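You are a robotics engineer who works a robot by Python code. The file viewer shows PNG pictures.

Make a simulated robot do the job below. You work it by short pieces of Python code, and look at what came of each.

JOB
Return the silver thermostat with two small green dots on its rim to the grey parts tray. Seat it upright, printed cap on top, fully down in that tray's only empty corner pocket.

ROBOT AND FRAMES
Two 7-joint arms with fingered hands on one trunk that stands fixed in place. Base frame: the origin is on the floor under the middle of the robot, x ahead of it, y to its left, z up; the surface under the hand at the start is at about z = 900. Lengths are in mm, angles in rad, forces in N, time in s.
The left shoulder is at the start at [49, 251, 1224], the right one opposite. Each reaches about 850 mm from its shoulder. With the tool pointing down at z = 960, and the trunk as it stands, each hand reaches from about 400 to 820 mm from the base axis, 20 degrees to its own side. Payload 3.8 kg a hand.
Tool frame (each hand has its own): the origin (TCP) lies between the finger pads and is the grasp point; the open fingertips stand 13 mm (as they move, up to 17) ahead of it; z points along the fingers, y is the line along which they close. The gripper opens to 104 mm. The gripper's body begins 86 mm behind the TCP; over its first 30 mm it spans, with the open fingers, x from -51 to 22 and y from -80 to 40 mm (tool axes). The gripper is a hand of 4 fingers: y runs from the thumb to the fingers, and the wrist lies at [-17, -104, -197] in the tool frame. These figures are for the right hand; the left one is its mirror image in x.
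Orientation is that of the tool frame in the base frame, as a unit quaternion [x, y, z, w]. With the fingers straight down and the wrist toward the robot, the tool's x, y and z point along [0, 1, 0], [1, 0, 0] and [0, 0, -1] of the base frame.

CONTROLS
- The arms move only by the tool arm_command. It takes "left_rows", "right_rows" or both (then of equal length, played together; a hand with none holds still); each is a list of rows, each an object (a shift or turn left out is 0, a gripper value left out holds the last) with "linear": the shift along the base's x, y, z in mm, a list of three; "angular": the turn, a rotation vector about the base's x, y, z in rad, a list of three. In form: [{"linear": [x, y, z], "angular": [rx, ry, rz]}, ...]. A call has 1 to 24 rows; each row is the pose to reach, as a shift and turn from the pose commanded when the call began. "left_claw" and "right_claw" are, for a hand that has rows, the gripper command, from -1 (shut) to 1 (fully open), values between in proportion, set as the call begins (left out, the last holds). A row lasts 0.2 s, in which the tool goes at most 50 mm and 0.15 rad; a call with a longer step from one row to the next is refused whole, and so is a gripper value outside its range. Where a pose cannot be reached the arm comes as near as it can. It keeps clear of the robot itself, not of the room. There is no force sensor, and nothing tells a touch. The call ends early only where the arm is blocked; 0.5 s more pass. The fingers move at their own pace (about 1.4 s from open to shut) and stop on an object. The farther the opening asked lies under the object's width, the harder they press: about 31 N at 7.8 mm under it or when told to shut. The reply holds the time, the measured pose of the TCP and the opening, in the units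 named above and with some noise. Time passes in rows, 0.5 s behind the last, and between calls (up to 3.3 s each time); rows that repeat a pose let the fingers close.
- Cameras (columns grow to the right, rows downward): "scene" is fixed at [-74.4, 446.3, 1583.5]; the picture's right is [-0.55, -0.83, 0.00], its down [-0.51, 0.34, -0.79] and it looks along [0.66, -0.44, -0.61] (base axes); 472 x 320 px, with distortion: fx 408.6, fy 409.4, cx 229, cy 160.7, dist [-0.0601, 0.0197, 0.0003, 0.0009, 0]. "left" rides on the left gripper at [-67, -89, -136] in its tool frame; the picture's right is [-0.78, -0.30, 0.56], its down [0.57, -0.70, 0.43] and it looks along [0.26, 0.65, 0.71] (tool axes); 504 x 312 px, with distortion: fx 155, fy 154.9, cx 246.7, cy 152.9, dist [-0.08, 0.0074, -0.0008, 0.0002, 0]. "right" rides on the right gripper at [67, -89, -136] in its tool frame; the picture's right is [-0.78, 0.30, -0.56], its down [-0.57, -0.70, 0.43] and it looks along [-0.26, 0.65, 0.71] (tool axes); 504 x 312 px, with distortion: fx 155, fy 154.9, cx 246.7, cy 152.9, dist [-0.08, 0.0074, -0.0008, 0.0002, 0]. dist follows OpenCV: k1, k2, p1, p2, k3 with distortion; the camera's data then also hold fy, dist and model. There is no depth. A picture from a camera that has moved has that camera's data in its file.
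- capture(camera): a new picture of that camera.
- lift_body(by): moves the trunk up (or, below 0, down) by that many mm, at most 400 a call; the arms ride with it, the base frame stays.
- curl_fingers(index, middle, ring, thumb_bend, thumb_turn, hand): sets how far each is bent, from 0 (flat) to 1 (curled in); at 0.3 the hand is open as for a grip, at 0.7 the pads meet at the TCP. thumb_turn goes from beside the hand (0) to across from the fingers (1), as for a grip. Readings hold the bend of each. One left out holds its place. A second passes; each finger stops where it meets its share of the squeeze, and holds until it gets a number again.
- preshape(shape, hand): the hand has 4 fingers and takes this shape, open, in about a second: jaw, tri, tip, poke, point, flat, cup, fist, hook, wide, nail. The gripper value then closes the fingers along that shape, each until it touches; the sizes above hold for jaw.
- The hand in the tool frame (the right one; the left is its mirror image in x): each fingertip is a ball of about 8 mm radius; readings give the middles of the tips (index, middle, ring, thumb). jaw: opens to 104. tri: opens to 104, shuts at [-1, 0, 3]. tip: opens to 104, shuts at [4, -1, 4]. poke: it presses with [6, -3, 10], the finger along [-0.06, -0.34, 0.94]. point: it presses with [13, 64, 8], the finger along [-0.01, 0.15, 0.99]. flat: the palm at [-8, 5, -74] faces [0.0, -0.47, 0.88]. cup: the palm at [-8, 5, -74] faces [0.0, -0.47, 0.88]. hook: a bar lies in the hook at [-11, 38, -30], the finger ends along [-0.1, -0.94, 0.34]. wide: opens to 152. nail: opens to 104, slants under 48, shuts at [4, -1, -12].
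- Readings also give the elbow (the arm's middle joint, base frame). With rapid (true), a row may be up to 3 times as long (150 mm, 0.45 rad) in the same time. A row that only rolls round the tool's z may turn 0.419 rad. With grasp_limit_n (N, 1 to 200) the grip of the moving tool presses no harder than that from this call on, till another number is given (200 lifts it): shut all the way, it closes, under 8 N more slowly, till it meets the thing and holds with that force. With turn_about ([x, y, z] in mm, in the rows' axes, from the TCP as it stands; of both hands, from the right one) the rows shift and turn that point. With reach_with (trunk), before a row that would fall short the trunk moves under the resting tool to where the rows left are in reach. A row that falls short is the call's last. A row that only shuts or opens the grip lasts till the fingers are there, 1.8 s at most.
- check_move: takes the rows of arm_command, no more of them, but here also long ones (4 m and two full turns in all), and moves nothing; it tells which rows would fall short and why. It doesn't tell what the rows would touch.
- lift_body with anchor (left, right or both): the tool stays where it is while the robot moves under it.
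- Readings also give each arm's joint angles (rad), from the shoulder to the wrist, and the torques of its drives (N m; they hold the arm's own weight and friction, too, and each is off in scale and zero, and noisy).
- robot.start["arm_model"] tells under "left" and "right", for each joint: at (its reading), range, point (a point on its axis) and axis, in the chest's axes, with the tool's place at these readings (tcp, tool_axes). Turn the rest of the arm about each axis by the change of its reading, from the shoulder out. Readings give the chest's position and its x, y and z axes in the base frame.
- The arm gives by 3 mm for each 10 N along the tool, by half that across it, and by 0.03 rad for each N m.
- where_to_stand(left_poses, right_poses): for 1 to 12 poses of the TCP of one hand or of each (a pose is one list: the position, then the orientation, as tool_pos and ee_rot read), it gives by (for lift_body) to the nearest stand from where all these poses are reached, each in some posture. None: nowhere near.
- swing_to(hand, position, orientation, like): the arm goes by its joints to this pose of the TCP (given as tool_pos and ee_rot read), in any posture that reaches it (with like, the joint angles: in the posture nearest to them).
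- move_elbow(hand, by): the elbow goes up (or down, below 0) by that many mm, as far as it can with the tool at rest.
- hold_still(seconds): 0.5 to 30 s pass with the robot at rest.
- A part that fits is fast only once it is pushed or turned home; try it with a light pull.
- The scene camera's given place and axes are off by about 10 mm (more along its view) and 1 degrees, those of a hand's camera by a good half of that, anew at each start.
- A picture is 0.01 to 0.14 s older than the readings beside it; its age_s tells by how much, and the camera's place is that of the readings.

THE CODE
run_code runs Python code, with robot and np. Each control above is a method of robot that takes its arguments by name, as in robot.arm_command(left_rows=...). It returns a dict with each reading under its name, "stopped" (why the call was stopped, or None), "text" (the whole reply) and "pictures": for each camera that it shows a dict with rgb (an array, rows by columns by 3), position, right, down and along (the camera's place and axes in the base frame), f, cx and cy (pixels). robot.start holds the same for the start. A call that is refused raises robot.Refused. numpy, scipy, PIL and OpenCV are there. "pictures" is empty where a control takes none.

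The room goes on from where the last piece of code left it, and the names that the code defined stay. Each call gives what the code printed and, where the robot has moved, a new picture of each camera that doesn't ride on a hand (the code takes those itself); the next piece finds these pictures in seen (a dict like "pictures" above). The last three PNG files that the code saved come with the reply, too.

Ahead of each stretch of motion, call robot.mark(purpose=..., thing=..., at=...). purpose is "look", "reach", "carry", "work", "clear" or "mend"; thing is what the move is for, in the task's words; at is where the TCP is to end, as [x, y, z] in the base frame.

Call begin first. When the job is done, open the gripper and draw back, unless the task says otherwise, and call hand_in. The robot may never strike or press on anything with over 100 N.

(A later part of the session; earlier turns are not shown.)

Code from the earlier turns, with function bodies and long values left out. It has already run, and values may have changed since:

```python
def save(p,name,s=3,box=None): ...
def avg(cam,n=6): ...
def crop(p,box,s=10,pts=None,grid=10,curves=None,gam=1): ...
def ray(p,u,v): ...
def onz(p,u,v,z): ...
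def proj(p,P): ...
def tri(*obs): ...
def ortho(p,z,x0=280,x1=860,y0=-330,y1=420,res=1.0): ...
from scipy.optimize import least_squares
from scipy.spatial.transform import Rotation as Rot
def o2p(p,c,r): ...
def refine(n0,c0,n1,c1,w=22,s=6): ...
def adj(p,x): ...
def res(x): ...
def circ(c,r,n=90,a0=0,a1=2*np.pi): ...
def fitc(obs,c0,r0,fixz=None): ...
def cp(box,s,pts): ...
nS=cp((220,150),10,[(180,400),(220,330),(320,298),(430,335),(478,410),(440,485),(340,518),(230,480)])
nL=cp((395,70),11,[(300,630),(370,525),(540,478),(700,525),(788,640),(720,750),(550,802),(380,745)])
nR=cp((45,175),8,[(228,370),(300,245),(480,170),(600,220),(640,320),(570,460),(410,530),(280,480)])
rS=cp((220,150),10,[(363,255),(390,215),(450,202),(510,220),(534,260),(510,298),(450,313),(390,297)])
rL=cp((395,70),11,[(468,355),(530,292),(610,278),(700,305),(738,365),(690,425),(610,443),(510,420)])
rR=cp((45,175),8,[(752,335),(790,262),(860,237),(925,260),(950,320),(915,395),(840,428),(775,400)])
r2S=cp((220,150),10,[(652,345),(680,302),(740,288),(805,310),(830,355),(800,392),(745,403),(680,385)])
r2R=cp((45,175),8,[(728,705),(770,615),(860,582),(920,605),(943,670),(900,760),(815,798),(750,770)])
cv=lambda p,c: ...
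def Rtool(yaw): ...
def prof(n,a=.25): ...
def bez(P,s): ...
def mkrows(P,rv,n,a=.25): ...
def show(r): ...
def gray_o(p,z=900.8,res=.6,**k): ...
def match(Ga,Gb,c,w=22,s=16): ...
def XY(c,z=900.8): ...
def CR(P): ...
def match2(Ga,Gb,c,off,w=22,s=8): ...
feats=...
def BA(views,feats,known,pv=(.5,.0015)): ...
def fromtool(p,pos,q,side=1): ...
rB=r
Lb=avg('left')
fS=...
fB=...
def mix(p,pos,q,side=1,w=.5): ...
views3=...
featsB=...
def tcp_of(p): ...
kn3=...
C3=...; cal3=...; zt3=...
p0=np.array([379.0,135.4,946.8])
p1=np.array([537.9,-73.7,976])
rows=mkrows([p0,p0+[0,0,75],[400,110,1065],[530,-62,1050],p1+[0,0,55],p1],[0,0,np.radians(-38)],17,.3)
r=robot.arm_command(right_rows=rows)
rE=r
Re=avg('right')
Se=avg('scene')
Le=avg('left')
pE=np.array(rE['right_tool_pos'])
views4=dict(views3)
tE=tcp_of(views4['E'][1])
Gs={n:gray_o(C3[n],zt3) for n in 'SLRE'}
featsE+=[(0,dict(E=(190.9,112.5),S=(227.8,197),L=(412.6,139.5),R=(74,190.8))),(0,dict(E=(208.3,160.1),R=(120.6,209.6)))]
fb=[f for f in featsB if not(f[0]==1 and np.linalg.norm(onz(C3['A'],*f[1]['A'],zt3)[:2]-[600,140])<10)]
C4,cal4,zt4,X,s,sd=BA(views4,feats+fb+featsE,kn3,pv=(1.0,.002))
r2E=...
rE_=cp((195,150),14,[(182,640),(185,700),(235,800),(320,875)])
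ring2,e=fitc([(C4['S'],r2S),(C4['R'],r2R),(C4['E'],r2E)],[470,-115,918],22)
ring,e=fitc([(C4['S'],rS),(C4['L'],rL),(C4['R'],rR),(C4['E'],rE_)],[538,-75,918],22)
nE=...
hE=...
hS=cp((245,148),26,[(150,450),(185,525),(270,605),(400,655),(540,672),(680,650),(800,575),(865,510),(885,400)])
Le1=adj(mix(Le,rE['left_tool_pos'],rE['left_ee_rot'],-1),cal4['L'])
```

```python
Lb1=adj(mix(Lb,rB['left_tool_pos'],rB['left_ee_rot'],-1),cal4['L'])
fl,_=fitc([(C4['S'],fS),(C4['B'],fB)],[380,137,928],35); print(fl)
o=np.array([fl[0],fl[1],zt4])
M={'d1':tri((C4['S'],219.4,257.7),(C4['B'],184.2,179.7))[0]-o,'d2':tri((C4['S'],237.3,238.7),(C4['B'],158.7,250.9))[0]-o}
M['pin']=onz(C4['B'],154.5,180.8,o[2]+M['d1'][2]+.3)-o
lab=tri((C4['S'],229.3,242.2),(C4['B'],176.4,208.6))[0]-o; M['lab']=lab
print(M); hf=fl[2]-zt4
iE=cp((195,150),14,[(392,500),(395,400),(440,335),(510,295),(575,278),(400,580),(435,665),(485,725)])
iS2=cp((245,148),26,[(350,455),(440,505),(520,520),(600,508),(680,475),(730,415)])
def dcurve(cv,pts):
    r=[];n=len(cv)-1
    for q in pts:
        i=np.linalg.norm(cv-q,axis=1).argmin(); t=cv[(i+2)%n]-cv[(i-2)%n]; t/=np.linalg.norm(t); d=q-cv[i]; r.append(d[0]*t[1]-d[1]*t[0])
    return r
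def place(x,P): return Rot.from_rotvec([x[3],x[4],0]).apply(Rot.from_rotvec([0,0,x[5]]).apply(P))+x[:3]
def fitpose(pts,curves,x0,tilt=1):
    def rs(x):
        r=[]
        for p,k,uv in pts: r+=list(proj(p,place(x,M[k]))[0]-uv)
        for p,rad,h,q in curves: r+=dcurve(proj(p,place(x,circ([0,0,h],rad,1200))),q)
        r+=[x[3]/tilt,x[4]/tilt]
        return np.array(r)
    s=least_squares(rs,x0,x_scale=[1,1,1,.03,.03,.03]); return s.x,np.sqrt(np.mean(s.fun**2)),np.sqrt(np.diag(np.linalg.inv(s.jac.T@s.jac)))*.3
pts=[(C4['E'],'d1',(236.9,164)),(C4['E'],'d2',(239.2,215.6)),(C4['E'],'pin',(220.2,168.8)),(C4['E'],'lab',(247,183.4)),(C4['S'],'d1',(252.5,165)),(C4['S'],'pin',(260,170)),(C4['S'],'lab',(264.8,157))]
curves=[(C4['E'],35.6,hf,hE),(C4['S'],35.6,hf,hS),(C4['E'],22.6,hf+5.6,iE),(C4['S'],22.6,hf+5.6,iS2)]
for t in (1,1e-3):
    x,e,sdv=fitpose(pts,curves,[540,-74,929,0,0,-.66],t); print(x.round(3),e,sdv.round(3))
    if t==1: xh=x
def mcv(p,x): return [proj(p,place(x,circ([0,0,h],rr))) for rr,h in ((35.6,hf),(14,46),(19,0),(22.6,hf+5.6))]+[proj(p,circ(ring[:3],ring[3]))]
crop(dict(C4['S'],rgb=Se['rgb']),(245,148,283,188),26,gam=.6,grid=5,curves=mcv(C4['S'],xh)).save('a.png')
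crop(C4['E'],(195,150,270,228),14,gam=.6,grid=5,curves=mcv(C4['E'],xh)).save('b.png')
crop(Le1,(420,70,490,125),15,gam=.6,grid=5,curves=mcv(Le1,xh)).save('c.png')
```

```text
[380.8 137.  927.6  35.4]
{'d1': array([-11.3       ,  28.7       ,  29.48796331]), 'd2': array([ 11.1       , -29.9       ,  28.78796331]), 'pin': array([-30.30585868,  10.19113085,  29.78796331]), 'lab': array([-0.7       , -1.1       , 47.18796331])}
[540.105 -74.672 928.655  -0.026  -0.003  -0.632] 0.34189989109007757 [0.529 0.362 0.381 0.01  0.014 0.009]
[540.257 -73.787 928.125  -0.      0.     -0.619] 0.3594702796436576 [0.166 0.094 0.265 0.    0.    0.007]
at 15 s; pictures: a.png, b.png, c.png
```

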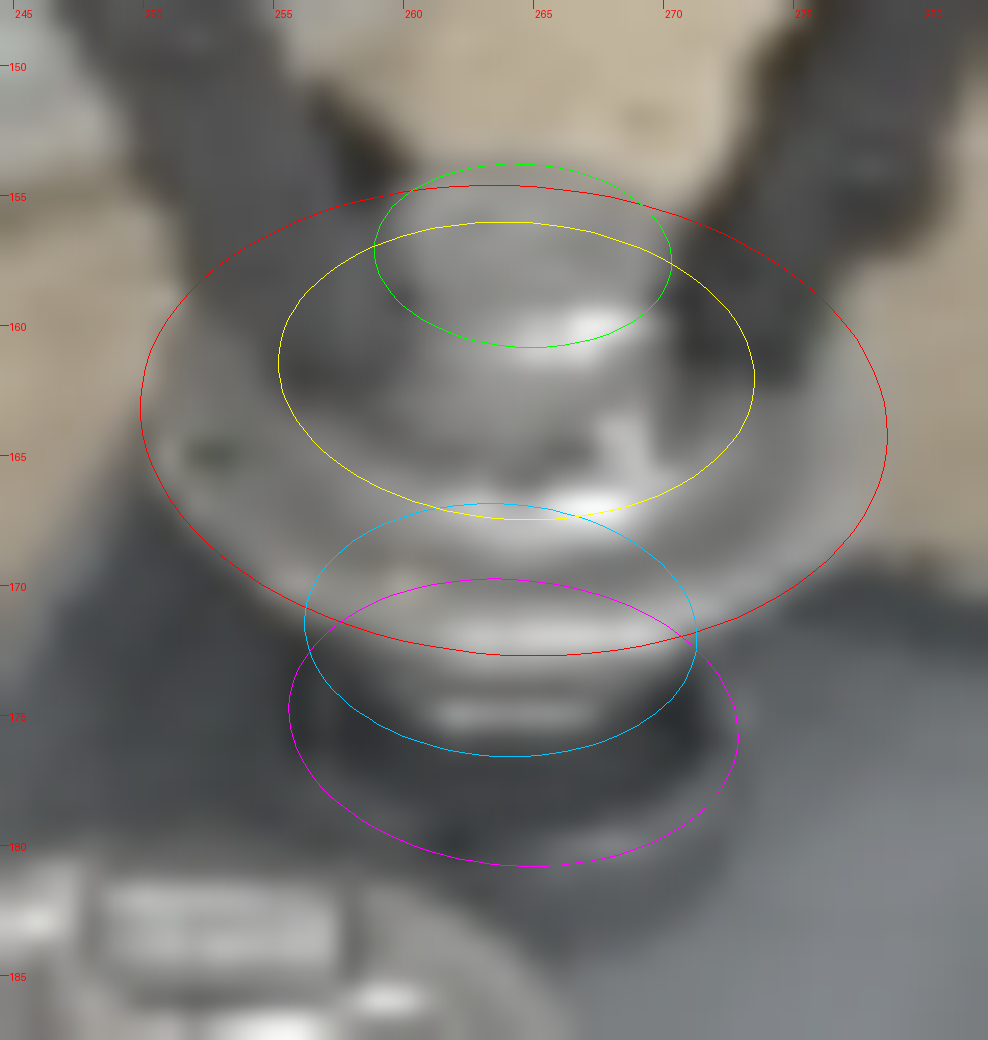

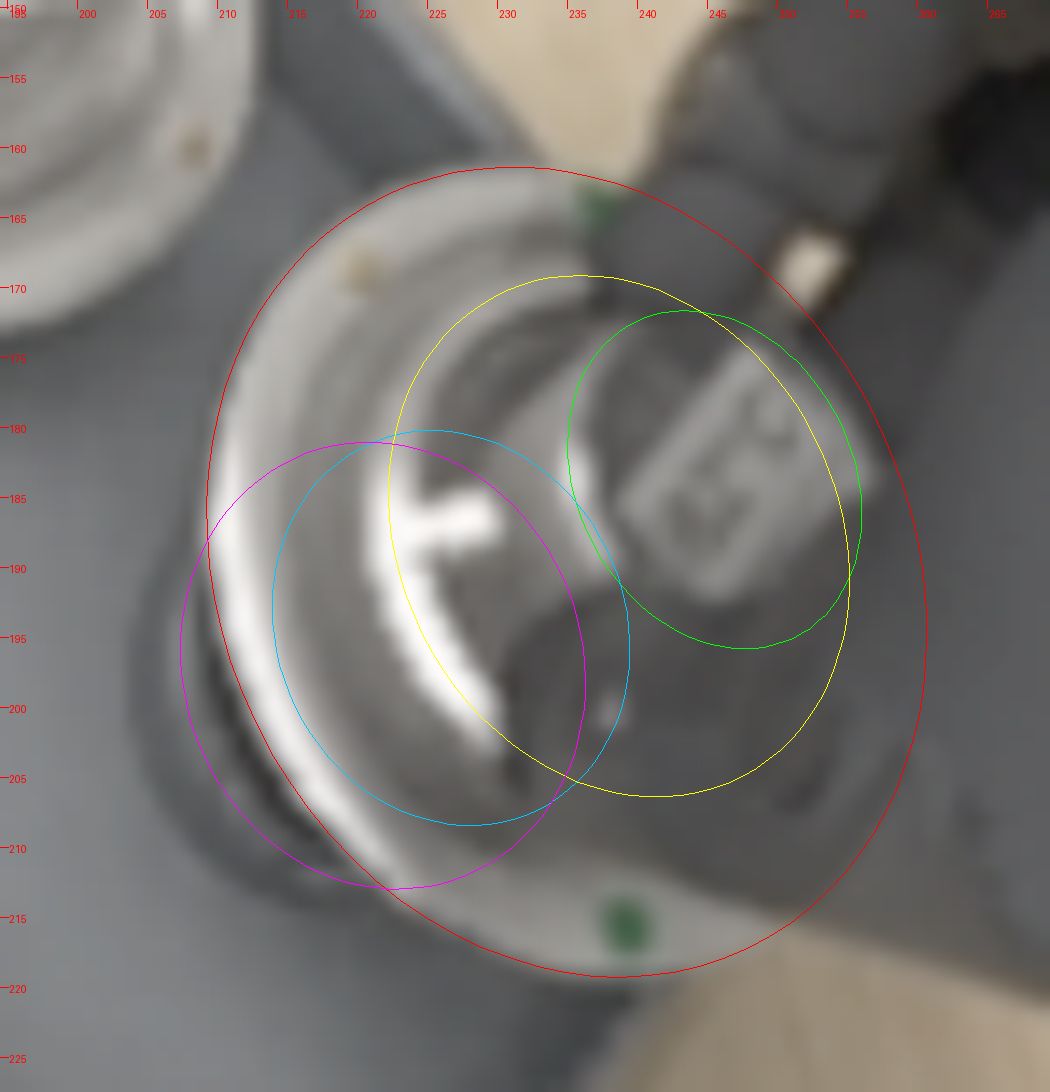

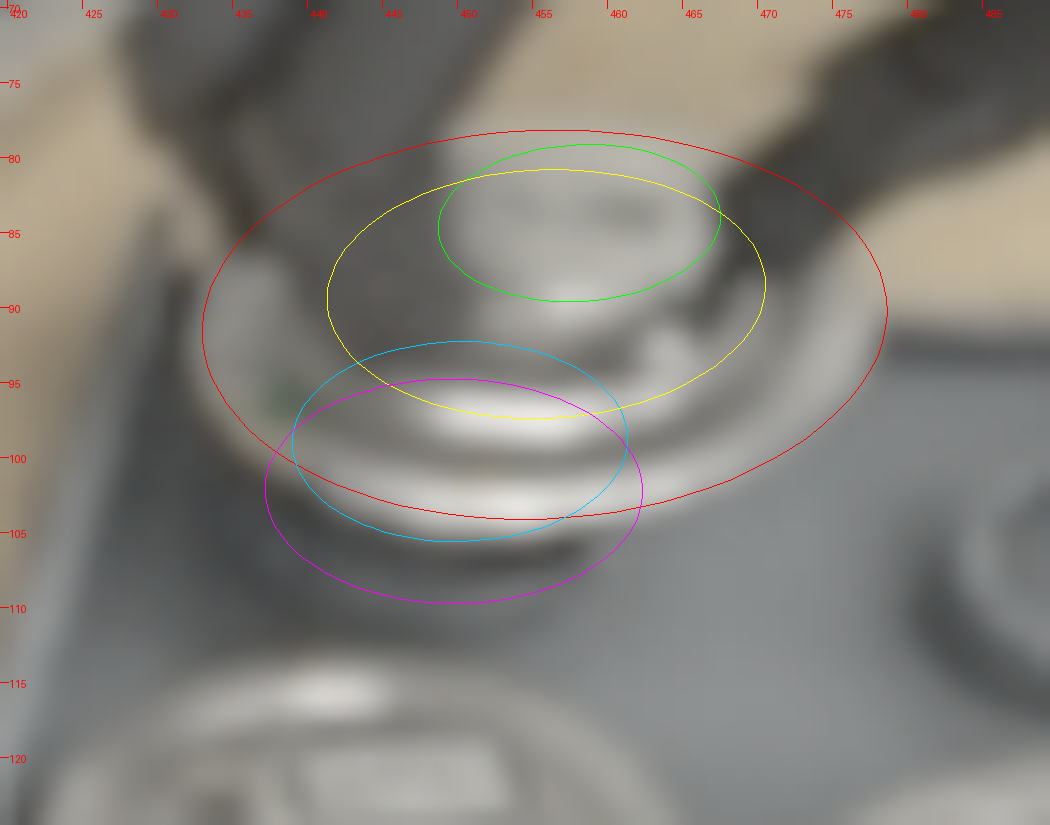

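```python
rows=[dict(linear=l) for l in ([-1.2,-.7,-2],[-2.2,-1.2,-6],[-2.2,-1.2,-11],[-2.2,-1.2,-16],[-2.2,-1.2,-20.5],[-2.2,-1.2,-23.3],[-2.2,-1.2,-24.6])]
robot.mark(purpose='carry',thing='silver thermostat into the empty corner pocket of the grey parts tray',at=[536.8,-74,950.5])
r=robot.arm_command(right_rows=rows); show(r); rF=r
Rf=avg('right');Sf=avg('scene');Lf=avg('left')
print(Rf['position'])
pF=np.array(rF['right_tool_pos'])
CF=adj(mix(Rf,pF,rF['right_ee_rot']),cal4['R'])
xs=np.r_[ring[0],ring[1],931.7-hf,0,0,xh[5]]
crop(dict(C4['S'],rgb=Sf['rgb']),(232,150,290,205),18,gam=.6,grid=5,curves=mcv(C4['S'],xs)[:2]).save('a.png')
crop(CF,(195,150,270,228),14,gam=.6,grid=5,curves=mcv(CF,xs)[:2]).save('b.png')
save(Rf,'c.png',3)
```

```text
stopped None
time 17.2
right_tool_pos [537.4, -75.4, 951.2]
right_ee_rot [0.343, 0.939, 0.0, 0.002]
right_gripper_width 20.2
right_shape tri
right_bend [0.63, 0.64, 1.0, 0.61, 1.0]
right_fingertips [[7.7, 17.4, 4.3], [-11.1, 16.5, 2.3], [-30.1, -5.0, -63.3], [0.1, -21.0, 2.9]]
right_joint angles [1.491, 0.639, -1.583, 1.744, 1.234, -0.864, 0.318]
right_joint torques [11.08, -0.76, 7.68, 1.22, 0.07, 0.55, 0.14]
right_elbow [320.2, -418.6, 1178.5]
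chest position [33.0, 0.6, 1223.0]
left_tool_pos [489.1, 344.0, 1214.2]
[ 429.1 -100.3 1088.3]
at 17 s; pictures: scene, a.png, b.png, c.png
```

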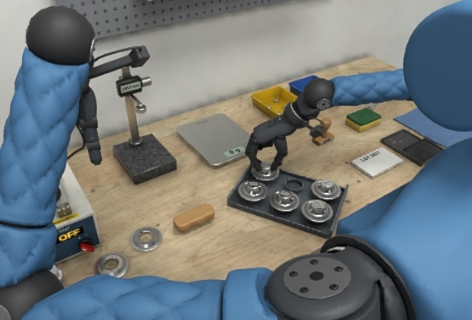

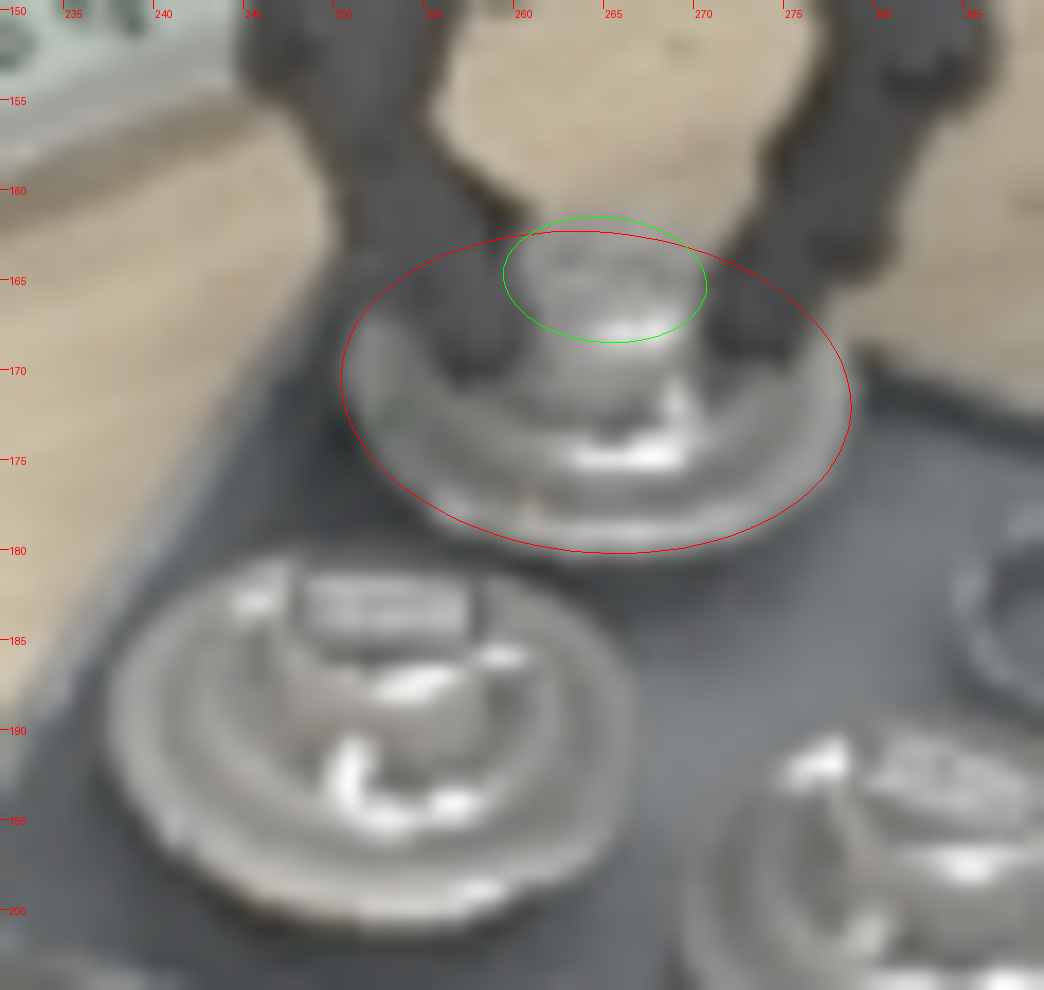

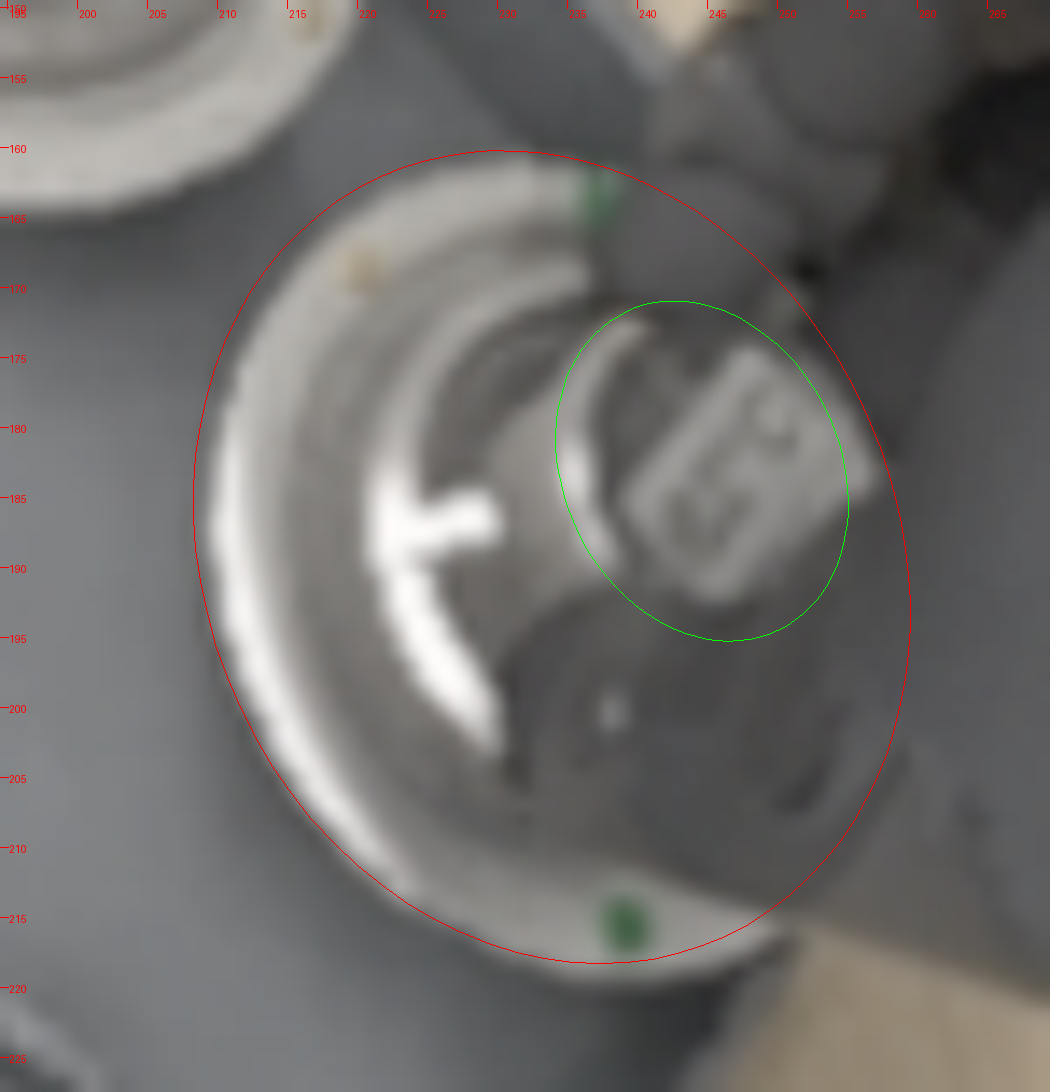

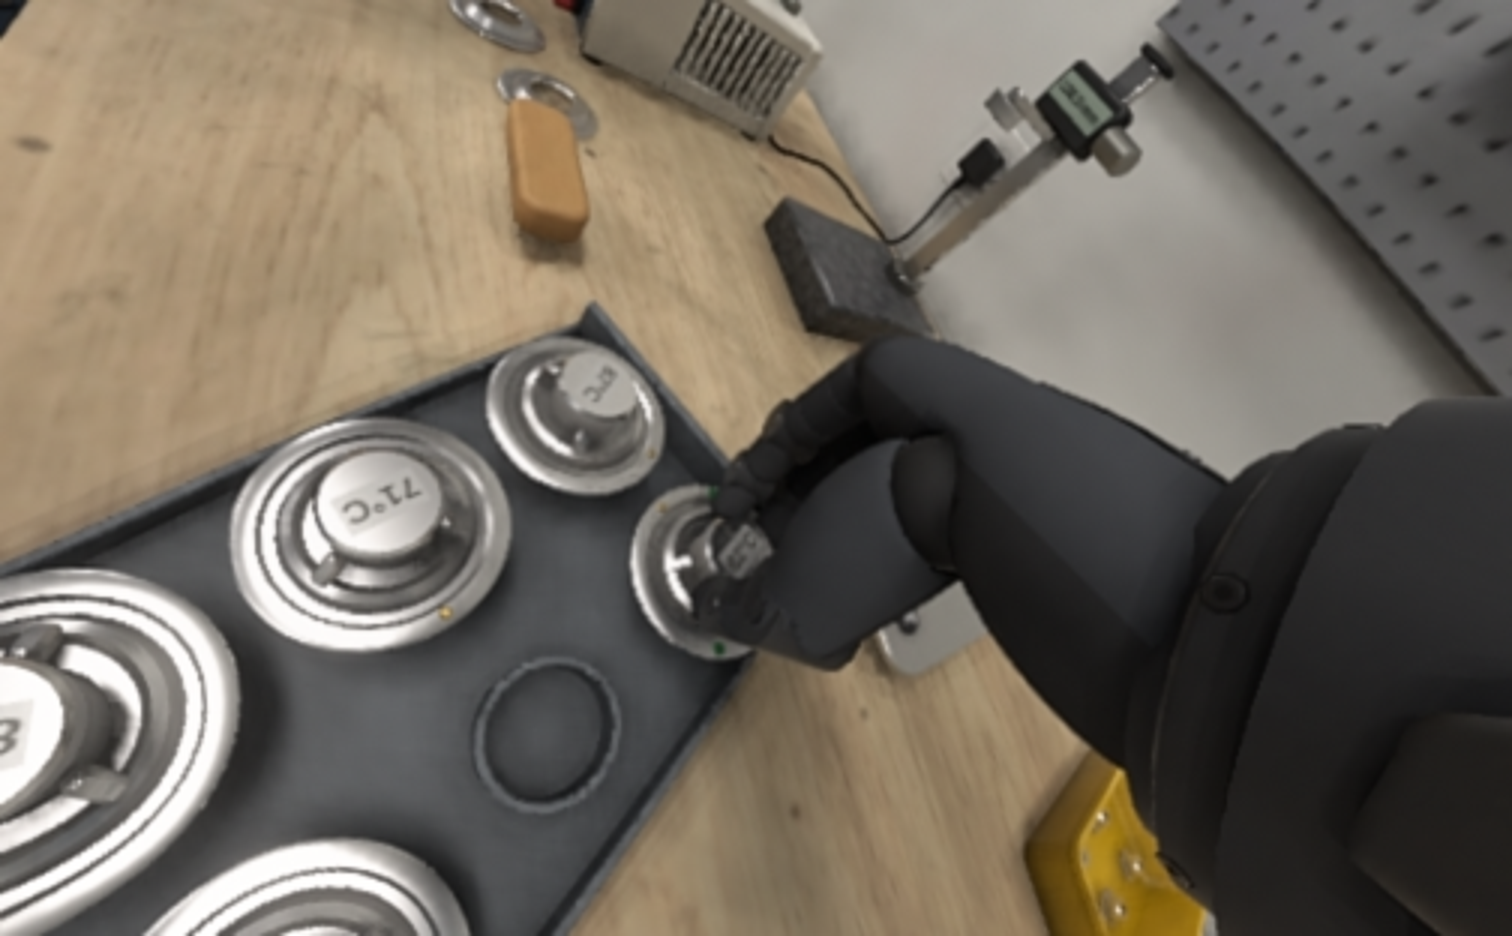

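```python
robot.mark(purpose='clear',thing='silver thermostat seated in the grey parts tray',at=[520,-120,1085])
r=robot.arm_command(right_rows=[dict(linear=[0,0,0])],right_claw=-0.1); print(r['right_gripper_width'],r['right_tool_pos'],r['stopped'])
if r['right_gripper_width']>38:
    rows=mkrows([[0,0,0],[0,0,70],[0,0,100],[-17,-45,135]],[0,0,np.radians(-10)],8,.35)
    r=robot.arm_command(right_rows=rows,right_claw=1); show(r); rG=r
Rg=avg('right');Sg=avg('scene');Lg=avg('left')
CG=adj(mix(Rg,np.array(r['right_tool_pos']),r['right_ee_rot']),cal4['R'])
crop(dict(C4['S'],rgb=Sg['rgb']),(220,150,355,245),10,gam=.8,curves=mcv(C4['S'],xs)[:2]).save('a.png')
crop(CG,(130,150,270,290),8,gam=.8,curves=mcv(CG,xs)[:2]).save('b.png')
crop(Lg,(395,70,504,175),10,gam=.8).save('c.png')
```

```text
46.5 [537.2, -75.1, 950.8] None
stopped None
time 20.9
right_tool_pos [522.0, -121.2, 1086.0]
right_ee_rot [0.422, 0.907, 0.001, 0.0]
right_gripper_width 101.3
right_shape tri
right_bend [0.31, 0.3, 0.95, 0.3, 0.98]
right_fingertips [[11.8, 58.9, 2.5], [-11.4, 60.4, 4.3], [-30.7, -6.8, -54.3], [0.1, -60.2, 0.9]]
right_joint angles [1.71, 0.778, -1.456, 1.909, 1.372, -1.122, 0.489]
right_joint torques [10.18, -0.79, 7.49, 0.02, -0.15, 0.54, 0.23]
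right_elbow [298.0, -453.8, 1242.1]
chest position [33.0, 0.6, 1223.3]
left_tool_pos [489.3, 344.0, 1214.0]
at 21 s; pictures: scene, a.png, b.png, c.png
```

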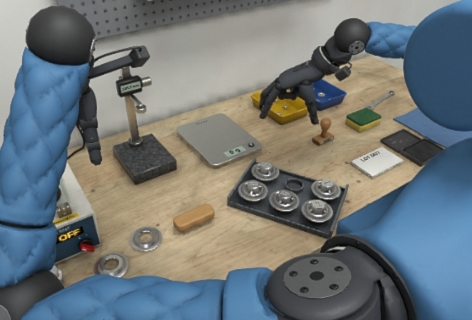

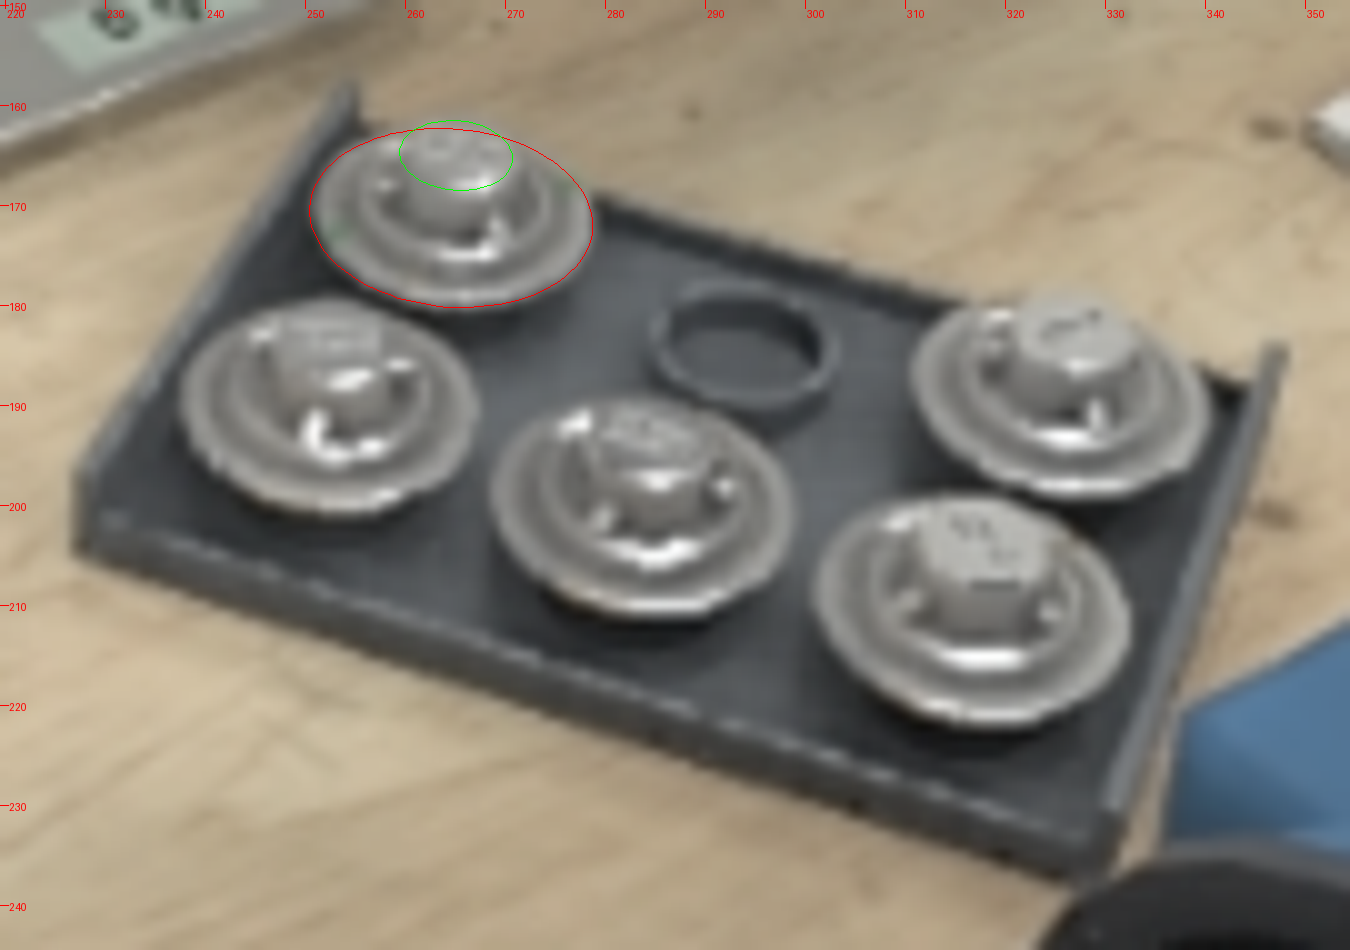

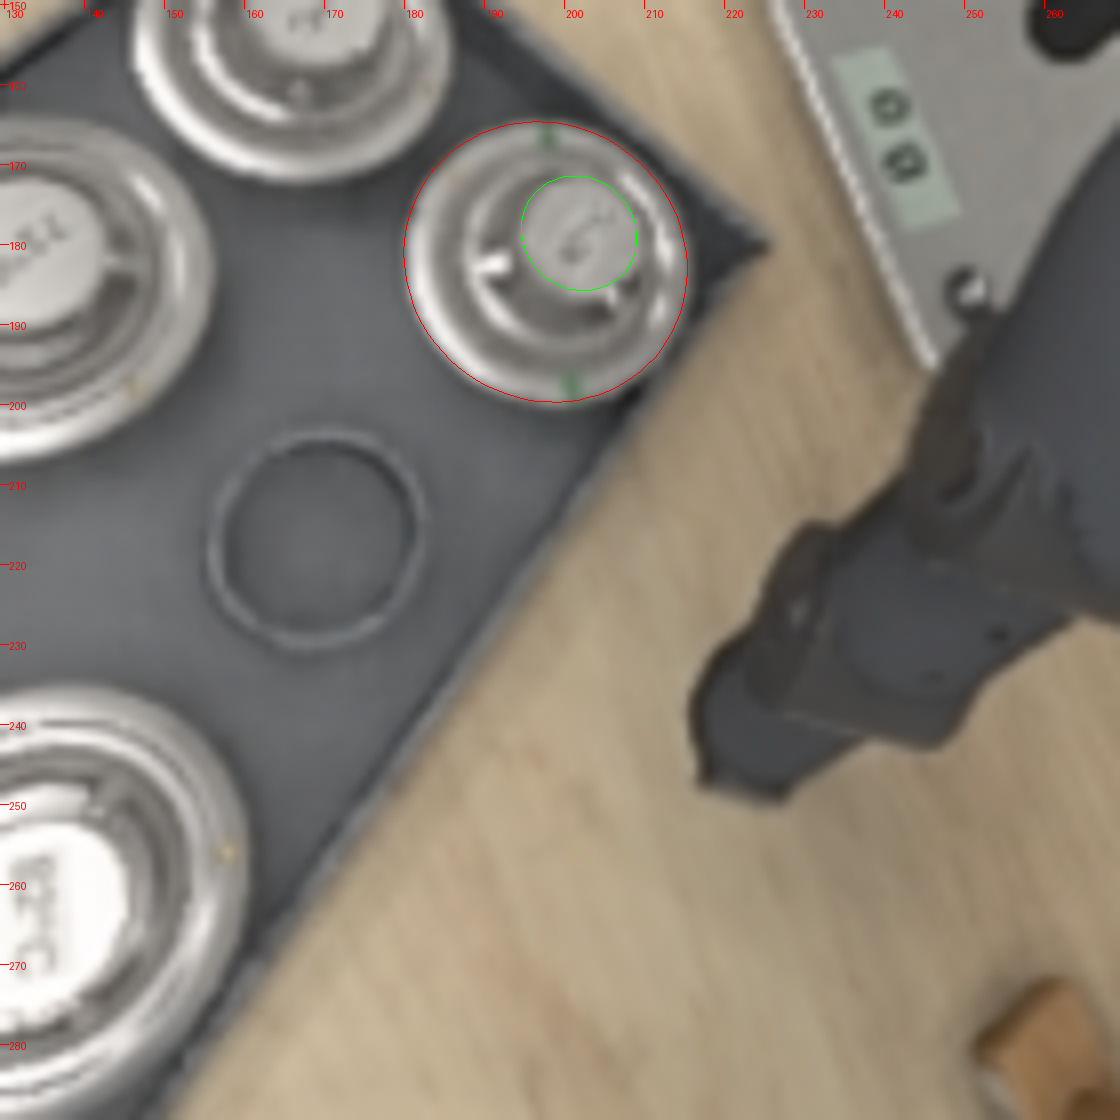

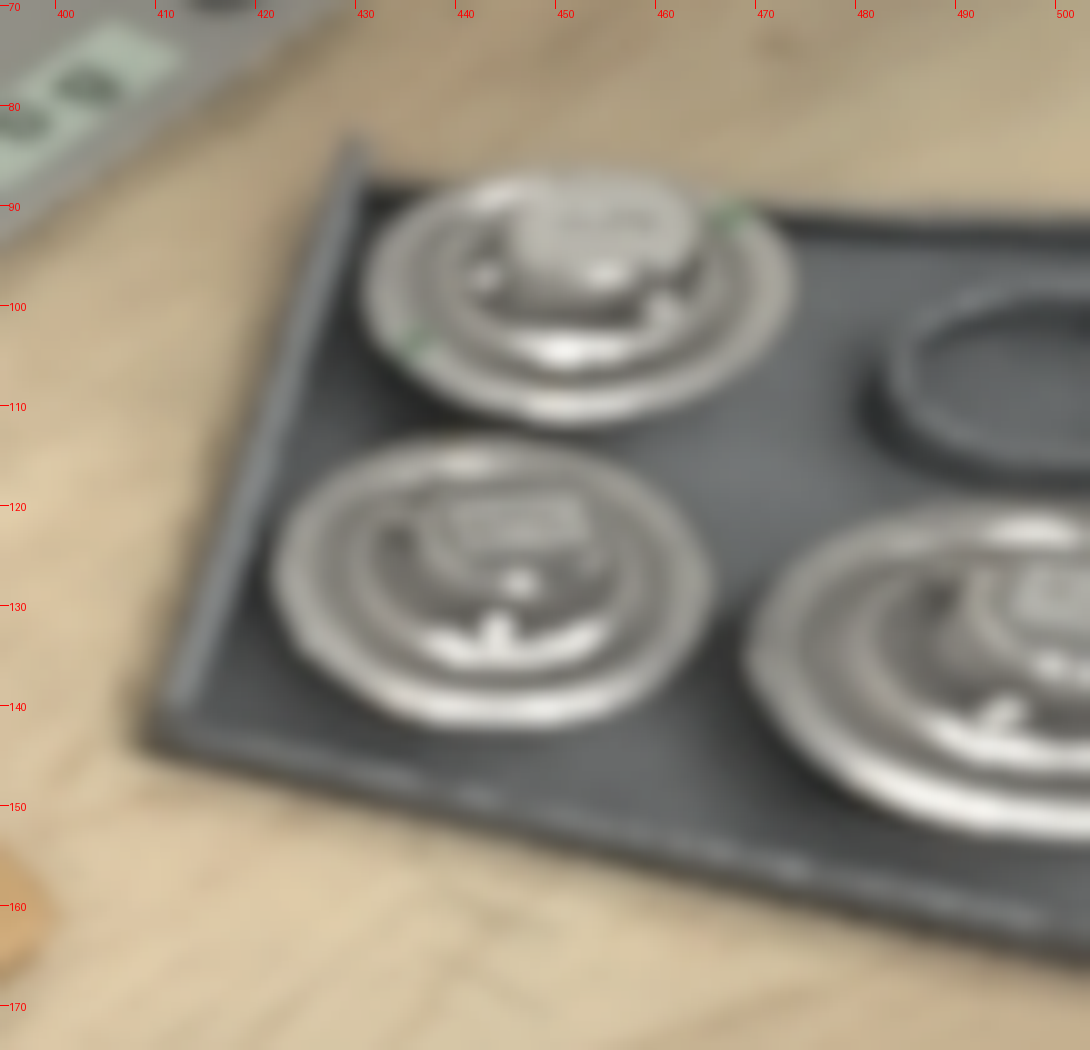

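Request:
hand_in()

```text
Handed in.
```

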